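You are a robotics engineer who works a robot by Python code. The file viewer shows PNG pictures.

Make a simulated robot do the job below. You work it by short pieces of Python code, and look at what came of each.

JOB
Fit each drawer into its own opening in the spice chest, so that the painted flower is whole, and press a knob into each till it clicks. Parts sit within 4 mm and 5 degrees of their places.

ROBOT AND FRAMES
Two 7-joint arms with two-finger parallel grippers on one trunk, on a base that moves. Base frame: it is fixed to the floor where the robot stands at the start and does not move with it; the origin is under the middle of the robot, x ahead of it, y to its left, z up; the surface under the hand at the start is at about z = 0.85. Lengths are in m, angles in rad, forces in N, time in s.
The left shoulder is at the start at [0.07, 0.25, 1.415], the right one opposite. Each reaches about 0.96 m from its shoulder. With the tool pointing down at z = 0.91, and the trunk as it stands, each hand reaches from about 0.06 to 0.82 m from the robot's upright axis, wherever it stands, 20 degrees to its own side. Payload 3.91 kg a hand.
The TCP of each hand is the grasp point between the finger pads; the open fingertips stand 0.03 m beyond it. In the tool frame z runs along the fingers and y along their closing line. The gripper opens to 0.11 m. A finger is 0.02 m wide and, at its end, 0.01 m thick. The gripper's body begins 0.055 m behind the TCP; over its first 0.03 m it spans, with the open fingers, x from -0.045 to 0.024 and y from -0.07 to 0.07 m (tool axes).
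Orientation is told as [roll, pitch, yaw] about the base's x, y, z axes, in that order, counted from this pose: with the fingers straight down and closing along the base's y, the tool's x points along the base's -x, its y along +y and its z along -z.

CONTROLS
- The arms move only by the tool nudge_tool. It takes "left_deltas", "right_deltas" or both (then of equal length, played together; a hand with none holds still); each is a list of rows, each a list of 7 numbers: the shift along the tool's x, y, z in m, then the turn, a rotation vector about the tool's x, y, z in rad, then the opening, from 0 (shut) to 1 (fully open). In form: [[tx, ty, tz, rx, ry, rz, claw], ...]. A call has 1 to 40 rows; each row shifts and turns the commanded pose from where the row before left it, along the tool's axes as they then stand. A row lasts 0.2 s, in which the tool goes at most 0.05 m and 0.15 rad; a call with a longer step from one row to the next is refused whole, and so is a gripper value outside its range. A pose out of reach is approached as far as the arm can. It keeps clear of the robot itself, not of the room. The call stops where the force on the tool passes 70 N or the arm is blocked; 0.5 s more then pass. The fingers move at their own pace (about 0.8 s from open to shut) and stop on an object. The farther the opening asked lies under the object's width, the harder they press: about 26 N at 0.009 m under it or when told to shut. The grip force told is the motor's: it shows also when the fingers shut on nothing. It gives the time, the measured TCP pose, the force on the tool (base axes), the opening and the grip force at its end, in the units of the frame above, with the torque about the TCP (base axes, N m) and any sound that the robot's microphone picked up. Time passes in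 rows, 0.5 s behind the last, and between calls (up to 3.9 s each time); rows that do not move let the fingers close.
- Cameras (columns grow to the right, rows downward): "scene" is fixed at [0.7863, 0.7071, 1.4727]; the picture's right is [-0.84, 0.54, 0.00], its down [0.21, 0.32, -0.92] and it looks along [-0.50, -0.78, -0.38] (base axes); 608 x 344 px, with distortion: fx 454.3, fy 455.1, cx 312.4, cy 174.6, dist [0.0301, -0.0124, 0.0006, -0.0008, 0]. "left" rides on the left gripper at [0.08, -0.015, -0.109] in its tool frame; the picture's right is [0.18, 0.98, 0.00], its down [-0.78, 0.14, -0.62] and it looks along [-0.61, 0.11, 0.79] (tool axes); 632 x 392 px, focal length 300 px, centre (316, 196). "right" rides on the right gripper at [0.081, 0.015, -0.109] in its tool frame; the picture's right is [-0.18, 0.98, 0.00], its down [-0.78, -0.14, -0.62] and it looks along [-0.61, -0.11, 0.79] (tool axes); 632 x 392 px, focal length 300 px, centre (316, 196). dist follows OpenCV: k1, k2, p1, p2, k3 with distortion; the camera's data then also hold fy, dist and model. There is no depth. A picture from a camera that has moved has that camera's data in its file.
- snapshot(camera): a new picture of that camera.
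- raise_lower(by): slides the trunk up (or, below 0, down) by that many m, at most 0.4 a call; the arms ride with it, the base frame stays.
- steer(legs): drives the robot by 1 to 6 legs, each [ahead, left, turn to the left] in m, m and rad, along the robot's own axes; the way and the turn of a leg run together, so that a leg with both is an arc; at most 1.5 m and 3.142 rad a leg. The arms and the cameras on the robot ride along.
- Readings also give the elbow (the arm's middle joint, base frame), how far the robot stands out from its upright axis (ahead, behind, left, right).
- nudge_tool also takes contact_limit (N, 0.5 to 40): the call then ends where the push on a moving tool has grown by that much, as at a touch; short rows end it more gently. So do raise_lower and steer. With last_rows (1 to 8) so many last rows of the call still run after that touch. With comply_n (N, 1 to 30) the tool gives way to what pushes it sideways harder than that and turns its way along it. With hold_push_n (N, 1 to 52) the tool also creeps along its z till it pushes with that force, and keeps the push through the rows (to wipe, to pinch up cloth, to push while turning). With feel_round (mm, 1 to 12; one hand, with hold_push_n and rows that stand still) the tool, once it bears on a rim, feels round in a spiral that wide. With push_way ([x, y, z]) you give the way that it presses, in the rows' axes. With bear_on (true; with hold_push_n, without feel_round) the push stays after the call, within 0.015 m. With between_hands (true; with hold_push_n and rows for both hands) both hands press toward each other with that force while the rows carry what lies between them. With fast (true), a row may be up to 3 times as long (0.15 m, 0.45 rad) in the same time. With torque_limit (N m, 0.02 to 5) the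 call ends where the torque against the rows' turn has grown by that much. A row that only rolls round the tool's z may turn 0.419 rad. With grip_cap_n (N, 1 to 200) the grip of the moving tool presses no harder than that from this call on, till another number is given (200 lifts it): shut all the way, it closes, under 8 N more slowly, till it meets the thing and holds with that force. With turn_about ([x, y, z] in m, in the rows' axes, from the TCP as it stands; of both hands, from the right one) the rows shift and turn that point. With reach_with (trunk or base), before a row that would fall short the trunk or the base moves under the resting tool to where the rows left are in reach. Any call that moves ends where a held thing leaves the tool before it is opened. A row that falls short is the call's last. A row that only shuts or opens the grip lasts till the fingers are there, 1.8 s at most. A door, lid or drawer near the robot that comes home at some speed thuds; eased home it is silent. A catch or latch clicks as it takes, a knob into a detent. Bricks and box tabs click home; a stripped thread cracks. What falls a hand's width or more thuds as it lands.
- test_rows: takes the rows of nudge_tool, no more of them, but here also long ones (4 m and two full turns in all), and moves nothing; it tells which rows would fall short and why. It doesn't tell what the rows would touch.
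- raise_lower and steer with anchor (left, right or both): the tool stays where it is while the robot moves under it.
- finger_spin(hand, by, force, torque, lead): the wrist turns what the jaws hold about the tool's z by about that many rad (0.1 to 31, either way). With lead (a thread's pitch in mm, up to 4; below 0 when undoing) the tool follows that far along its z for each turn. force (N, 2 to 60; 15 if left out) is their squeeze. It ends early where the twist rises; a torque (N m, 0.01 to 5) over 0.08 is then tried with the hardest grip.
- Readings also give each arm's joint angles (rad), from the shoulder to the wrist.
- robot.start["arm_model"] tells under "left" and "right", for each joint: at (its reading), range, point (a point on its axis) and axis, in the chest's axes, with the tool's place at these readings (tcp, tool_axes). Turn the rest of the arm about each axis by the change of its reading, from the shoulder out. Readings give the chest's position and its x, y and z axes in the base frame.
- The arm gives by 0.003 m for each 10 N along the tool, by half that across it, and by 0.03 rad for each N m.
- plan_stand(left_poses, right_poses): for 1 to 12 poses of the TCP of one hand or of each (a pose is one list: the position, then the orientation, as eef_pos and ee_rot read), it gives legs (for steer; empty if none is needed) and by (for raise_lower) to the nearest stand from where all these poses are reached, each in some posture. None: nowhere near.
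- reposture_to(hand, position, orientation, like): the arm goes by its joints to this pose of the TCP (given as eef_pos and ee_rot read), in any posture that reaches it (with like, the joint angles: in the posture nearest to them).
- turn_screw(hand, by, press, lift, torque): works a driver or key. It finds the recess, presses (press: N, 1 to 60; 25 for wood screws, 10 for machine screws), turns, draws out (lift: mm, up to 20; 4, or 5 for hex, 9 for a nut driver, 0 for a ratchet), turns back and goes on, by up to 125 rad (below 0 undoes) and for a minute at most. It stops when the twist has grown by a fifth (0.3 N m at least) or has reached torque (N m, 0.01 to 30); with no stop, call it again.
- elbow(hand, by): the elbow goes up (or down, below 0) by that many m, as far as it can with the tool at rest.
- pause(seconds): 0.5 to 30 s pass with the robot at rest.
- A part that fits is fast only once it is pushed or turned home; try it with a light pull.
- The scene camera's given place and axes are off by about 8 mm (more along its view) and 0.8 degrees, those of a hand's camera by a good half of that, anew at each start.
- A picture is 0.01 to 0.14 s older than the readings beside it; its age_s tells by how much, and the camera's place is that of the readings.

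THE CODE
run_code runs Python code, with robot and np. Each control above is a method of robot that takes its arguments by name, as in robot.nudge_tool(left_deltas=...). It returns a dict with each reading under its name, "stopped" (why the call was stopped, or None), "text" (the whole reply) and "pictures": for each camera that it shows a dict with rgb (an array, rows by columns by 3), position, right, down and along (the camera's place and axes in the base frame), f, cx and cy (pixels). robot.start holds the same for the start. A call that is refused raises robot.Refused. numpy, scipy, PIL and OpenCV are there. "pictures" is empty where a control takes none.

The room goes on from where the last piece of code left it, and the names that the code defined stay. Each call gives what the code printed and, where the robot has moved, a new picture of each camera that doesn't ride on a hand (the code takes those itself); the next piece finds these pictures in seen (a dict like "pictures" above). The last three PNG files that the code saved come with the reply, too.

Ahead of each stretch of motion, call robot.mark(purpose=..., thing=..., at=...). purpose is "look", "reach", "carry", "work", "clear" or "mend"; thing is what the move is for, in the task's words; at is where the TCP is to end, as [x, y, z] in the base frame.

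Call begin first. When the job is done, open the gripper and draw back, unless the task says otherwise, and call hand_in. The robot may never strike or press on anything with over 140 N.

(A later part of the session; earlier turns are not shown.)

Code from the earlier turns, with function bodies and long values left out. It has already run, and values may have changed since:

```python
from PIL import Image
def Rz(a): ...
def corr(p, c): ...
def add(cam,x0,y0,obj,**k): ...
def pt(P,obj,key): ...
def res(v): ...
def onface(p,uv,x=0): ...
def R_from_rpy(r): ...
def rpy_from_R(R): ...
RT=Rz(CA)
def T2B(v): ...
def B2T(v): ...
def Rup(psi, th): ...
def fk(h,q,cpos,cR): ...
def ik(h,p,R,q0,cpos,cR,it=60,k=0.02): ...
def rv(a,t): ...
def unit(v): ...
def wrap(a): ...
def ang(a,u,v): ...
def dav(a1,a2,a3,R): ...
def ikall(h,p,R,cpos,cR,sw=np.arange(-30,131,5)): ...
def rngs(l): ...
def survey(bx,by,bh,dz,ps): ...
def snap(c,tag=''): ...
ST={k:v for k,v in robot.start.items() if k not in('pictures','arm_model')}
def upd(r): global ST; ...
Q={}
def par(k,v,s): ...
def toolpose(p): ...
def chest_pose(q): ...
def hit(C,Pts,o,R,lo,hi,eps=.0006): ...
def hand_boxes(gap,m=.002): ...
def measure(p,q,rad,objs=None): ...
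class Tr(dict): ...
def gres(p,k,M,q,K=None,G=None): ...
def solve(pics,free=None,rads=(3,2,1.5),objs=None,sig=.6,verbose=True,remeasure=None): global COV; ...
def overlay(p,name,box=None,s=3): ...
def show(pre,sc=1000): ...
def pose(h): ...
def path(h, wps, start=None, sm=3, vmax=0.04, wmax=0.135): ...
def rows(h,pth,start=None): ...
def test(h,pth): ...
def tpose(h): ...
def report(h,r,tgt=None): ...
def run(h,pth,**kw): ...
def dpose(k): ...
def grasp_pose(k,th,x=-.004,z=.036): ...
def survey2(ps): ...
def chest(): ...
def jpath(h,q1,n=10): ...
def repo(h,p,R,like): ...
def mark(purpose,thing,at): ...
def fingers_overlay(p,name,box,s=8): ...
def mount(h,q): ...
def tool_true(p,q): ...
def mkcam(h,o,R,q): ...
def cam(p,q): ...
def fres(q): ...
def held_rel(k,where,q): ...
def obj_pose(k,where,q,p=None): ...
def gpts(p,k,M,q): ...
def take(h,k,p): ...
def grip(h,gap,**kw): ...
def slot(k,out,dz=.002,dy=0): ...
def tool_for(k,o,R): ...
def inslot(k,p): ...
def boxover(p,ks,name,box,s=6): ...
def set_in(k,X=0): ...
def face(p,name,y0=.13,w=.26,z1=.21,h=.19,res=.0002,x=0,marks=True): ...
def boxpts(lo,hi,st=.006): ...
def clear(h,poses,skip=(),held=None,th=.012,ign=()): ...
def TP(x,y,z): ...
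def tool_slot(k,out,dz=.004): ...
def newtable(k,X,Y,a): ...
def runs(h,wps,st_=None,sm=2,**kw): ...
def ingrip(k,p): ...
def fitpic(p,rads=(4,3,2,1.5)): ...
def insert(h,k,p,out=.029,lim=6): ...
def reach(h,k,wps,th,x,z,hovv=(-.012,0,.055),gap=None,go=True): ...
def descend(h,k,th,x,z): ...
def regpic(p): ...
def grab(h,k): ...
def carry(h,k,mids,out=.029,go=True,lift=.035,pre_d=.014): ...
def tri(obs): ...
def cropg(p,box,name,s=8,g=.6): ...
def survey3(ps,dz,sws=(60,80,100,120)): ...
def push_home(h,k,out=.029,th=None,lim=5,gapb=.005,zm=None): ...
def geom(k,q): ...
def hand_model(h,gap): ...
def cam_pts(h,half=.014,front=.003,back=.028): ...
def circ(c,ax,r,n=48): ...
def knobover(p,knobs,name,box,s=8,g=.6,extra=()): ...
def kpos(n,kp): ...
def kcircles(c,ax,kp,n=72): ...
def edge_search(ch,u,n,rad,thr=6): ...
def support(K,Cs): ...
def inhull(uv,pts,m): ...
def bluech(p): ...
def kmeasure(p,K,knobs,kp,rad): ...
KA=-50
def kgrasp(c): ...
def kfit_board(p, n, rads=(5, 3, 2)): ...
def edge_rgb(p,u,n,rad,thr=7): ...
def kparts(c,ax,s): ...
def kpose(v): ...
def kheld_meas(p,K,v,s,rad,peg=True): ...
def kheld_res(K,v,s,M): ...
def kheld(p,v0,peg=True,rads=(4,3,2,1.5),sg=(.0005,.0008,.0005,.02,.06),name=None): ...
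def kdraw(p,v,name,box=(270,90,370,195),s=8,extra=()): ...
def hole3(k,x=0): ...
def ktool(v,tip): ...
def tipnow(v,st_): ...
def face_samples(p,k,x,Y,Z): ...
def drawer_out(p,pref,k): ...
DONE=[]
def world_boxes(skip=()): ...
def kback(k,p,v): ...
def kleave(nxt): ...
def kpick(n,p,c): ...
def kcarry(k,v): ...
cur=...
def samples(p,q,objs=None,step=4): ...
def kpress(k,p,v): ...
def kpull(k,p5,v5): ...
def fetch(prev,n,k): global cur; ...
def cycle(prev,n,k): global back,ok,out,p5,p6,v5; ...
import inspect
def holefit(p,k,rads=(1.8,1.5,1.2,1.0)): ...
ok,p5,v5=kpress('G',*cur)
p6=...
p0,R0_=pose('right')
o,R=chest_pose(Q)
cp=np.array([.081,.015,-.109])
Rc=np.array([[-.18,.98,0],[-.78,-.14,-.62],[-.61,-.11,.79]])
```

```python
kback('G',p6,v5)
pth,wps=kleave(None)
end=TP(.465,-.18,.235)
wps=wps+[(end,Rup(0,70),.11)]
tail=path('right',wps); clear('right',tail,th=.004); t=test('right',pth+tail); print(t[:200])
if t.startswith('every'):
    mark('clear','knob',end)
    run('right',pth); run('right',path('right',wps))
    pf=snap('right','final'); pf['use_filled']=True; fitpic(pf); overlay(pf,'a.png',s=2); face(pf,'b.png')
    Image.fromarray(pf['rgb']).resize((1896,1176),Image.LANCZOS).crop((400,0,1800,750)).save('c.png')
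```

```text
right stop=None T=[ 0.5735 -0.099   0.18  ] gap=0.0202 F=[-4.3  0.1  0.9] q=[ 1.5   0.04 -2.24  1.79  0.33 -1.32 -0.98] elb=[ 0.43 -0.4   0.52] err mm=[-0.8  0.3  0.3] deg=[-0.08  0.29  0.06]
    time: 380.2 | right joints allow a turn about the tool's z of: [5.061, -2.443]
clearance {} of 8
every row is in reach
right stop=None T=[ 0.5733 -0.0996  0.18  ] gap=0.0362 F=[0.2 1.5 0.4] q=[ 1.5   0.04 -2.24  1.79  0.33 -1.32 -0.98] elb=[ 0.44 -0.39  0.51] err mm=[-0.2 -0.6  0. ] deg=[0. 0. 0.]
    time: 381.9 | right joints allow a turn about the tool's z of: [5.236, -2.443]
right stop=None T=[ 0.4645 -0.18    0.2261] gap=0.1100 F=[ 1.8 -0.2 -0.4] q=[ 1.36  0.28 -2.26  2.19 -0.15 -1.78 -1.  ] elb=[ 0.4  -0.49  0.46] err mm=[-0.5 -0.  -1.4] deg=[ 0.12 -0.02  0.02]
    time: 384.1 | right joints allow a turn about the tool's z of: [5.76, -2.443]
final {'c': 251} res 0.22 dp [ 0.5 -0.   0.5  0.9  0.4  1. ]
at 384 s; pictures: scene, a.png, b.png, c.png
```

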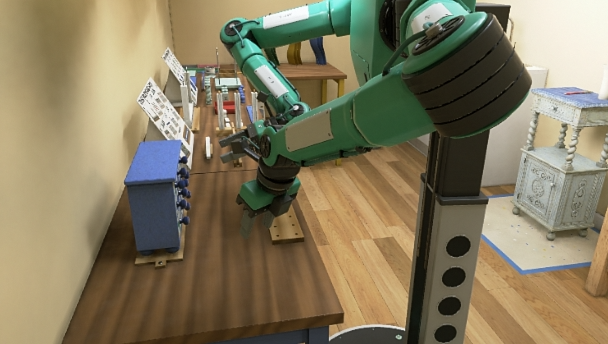

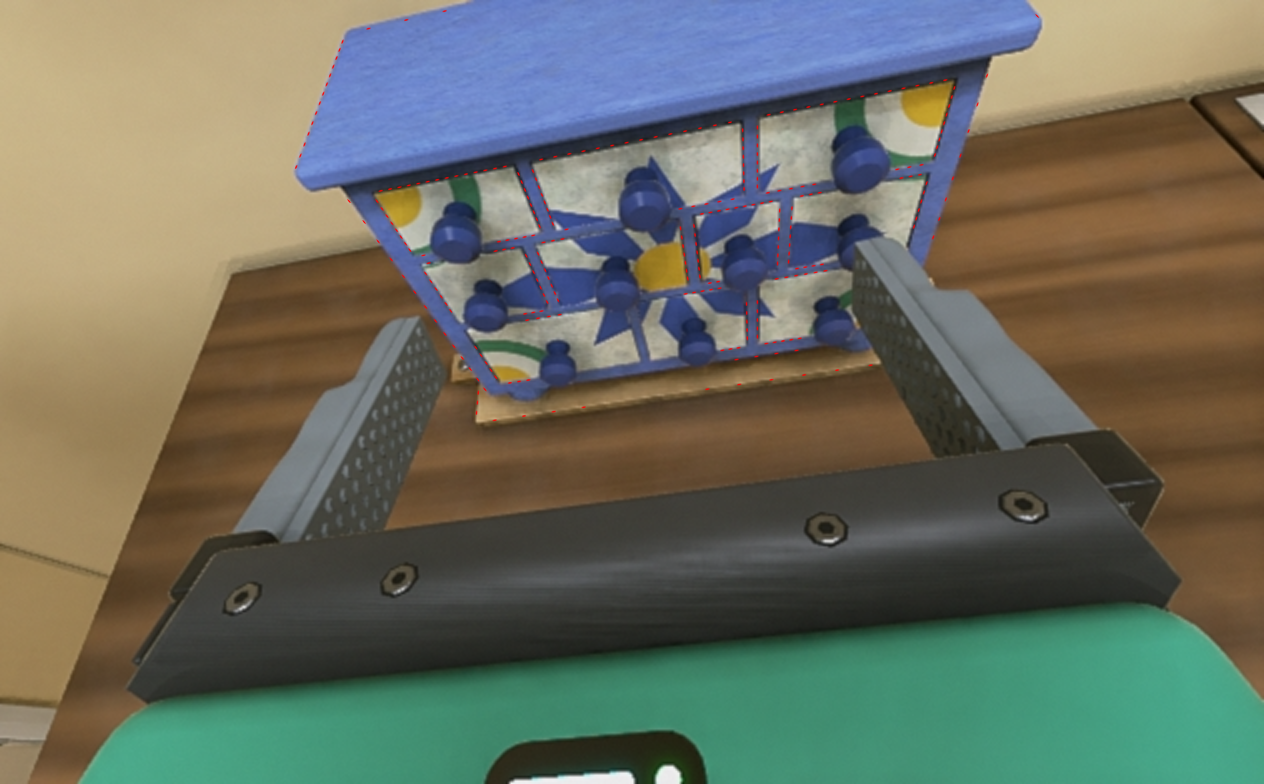

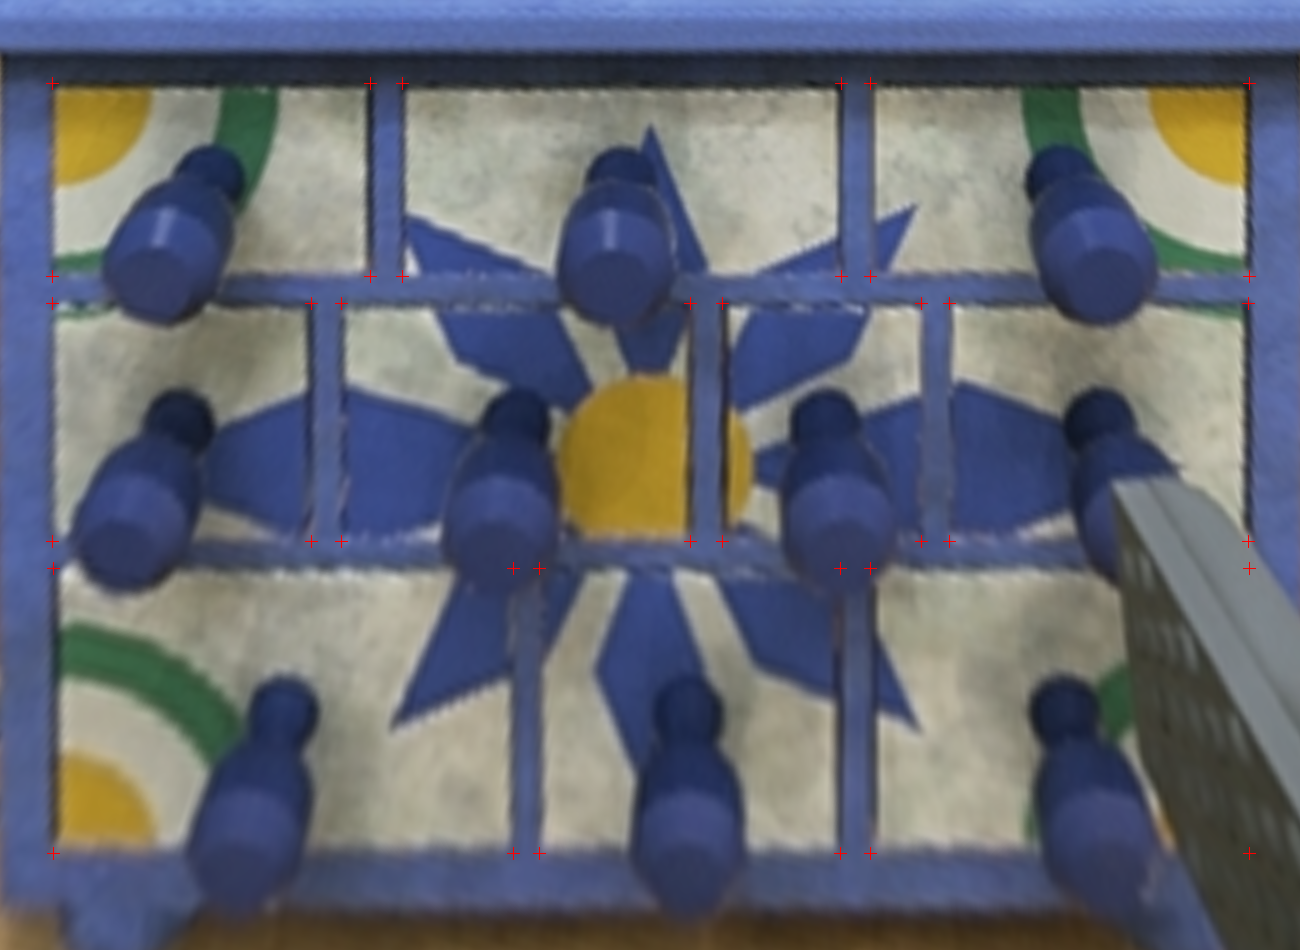

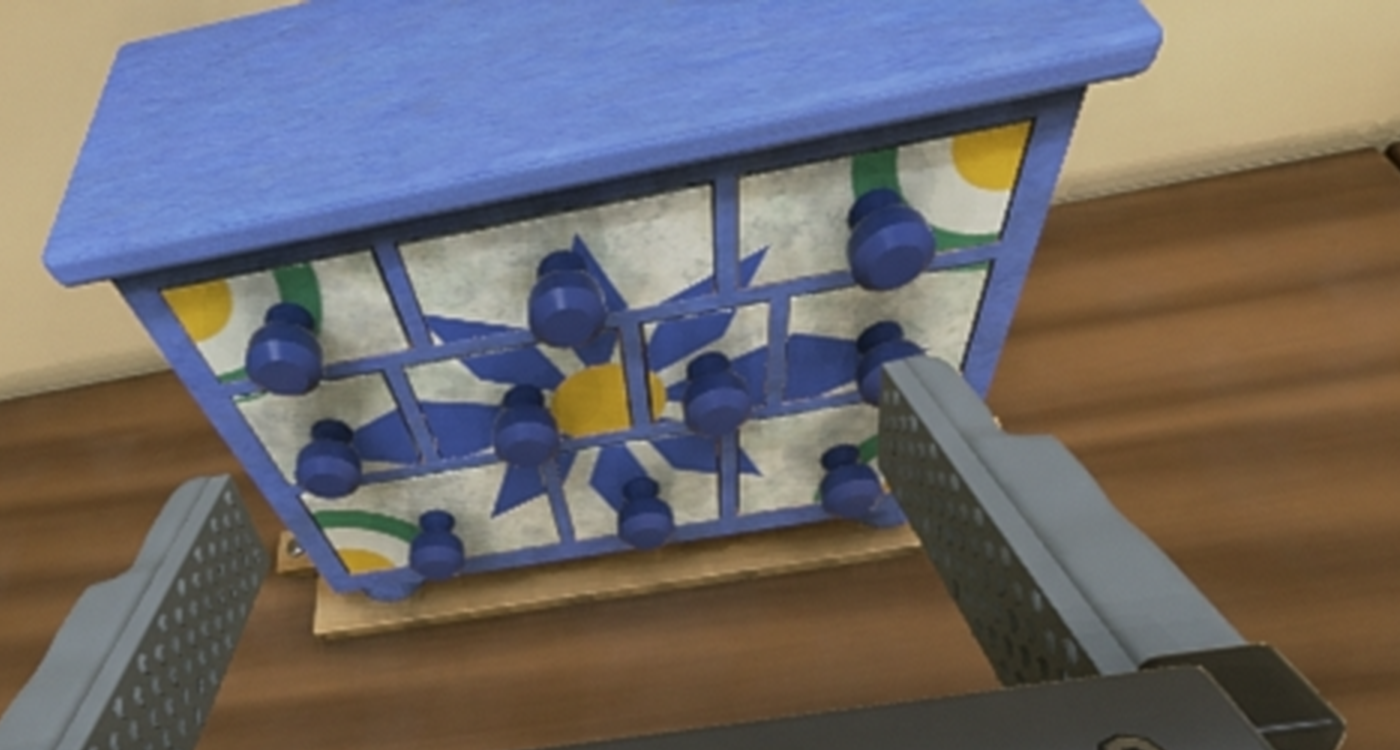

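```python
a=robot.start['pictures']['scene']['rgb']; b=seen['scene']['rgb']
Image.fromarray(np.vstack([a,b])).resize((1216,1376),Image.LANCZOS).save('a.png')
pl=snap('left','finalL'); Image.fromarray(pl['rgb']).resize((1264,784),Image.LANCZOS).save('b.png')
print(DONE, B2T(pose('left')[0]), B2T(pose('right')[0]), {k:v for k,v in ST.items() if 'open' in k or 'grip' in k})
```

```text
['J', 'A', 'B', 'C', 'E', 'I', 'F', 'D', 'H', 'G'] [0.4313 0.1631 0.1933] [ 0.4645 -0.18    0.2261] {'left_gripper_force': 0.1, 'right_gripper_force': 0.1}
at 384 s; pictures: a.png, b.png
```

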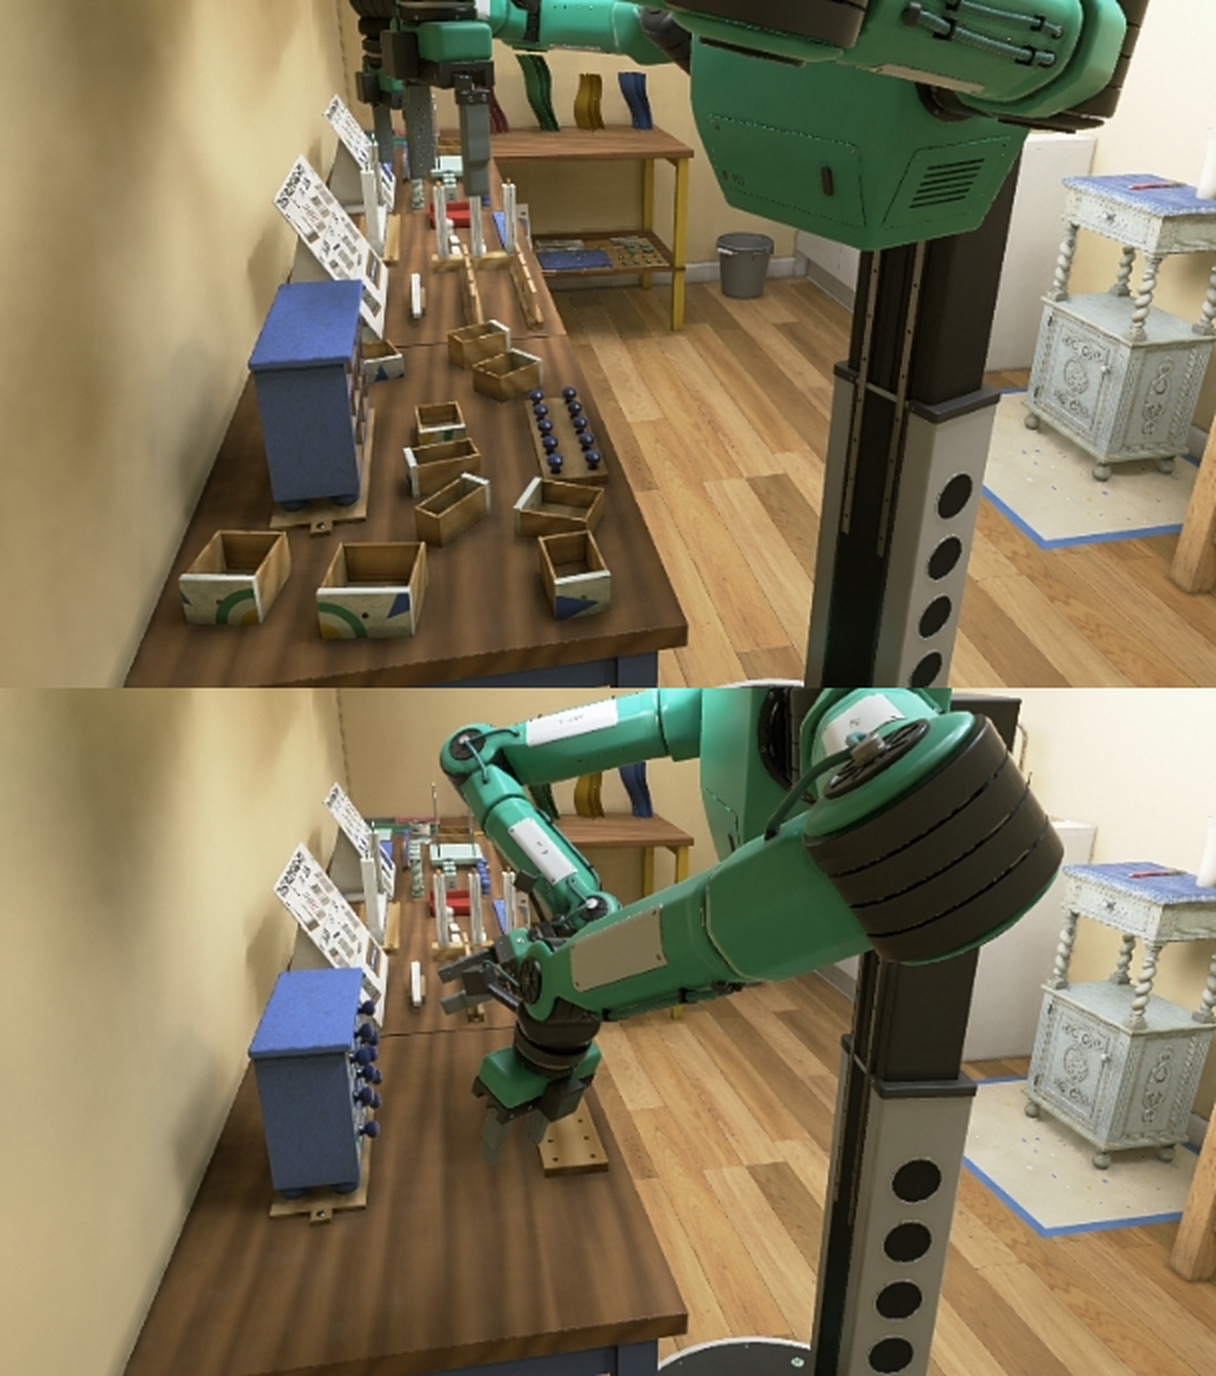

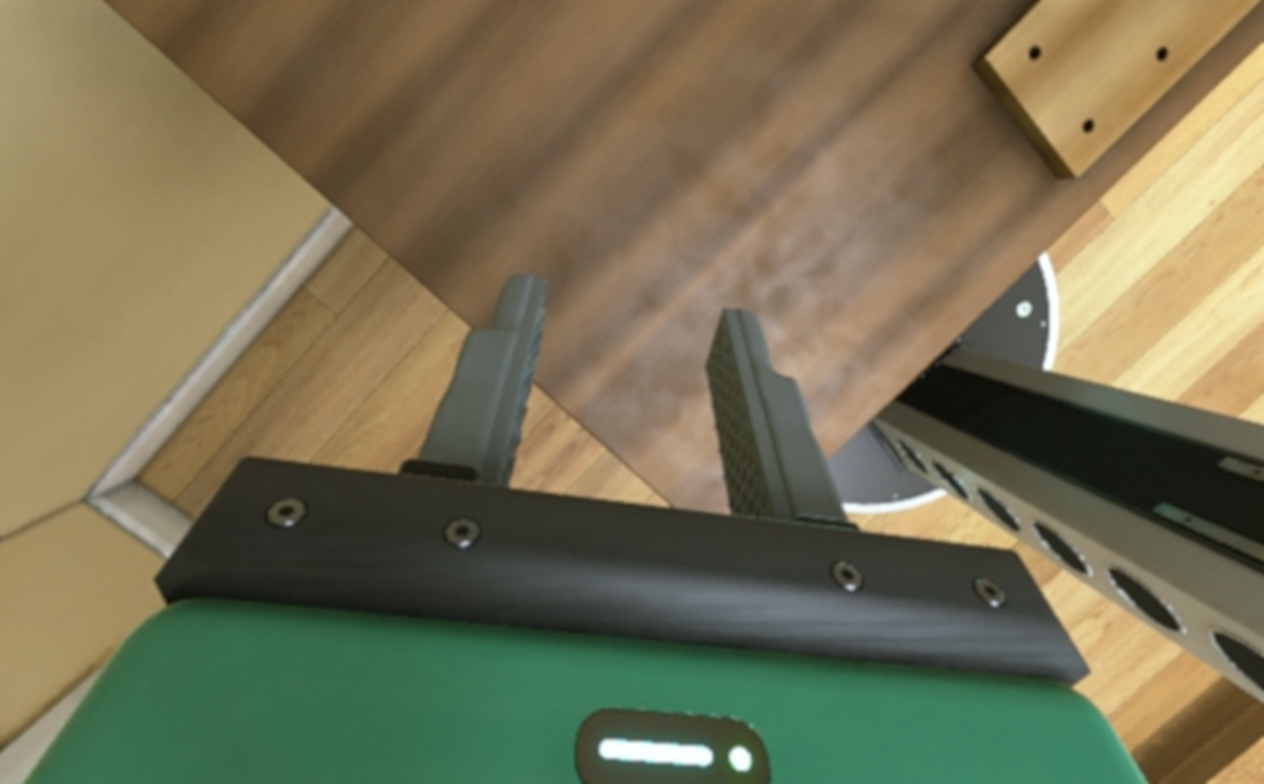

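Request:
hand_in()

```text
Handed in.
```

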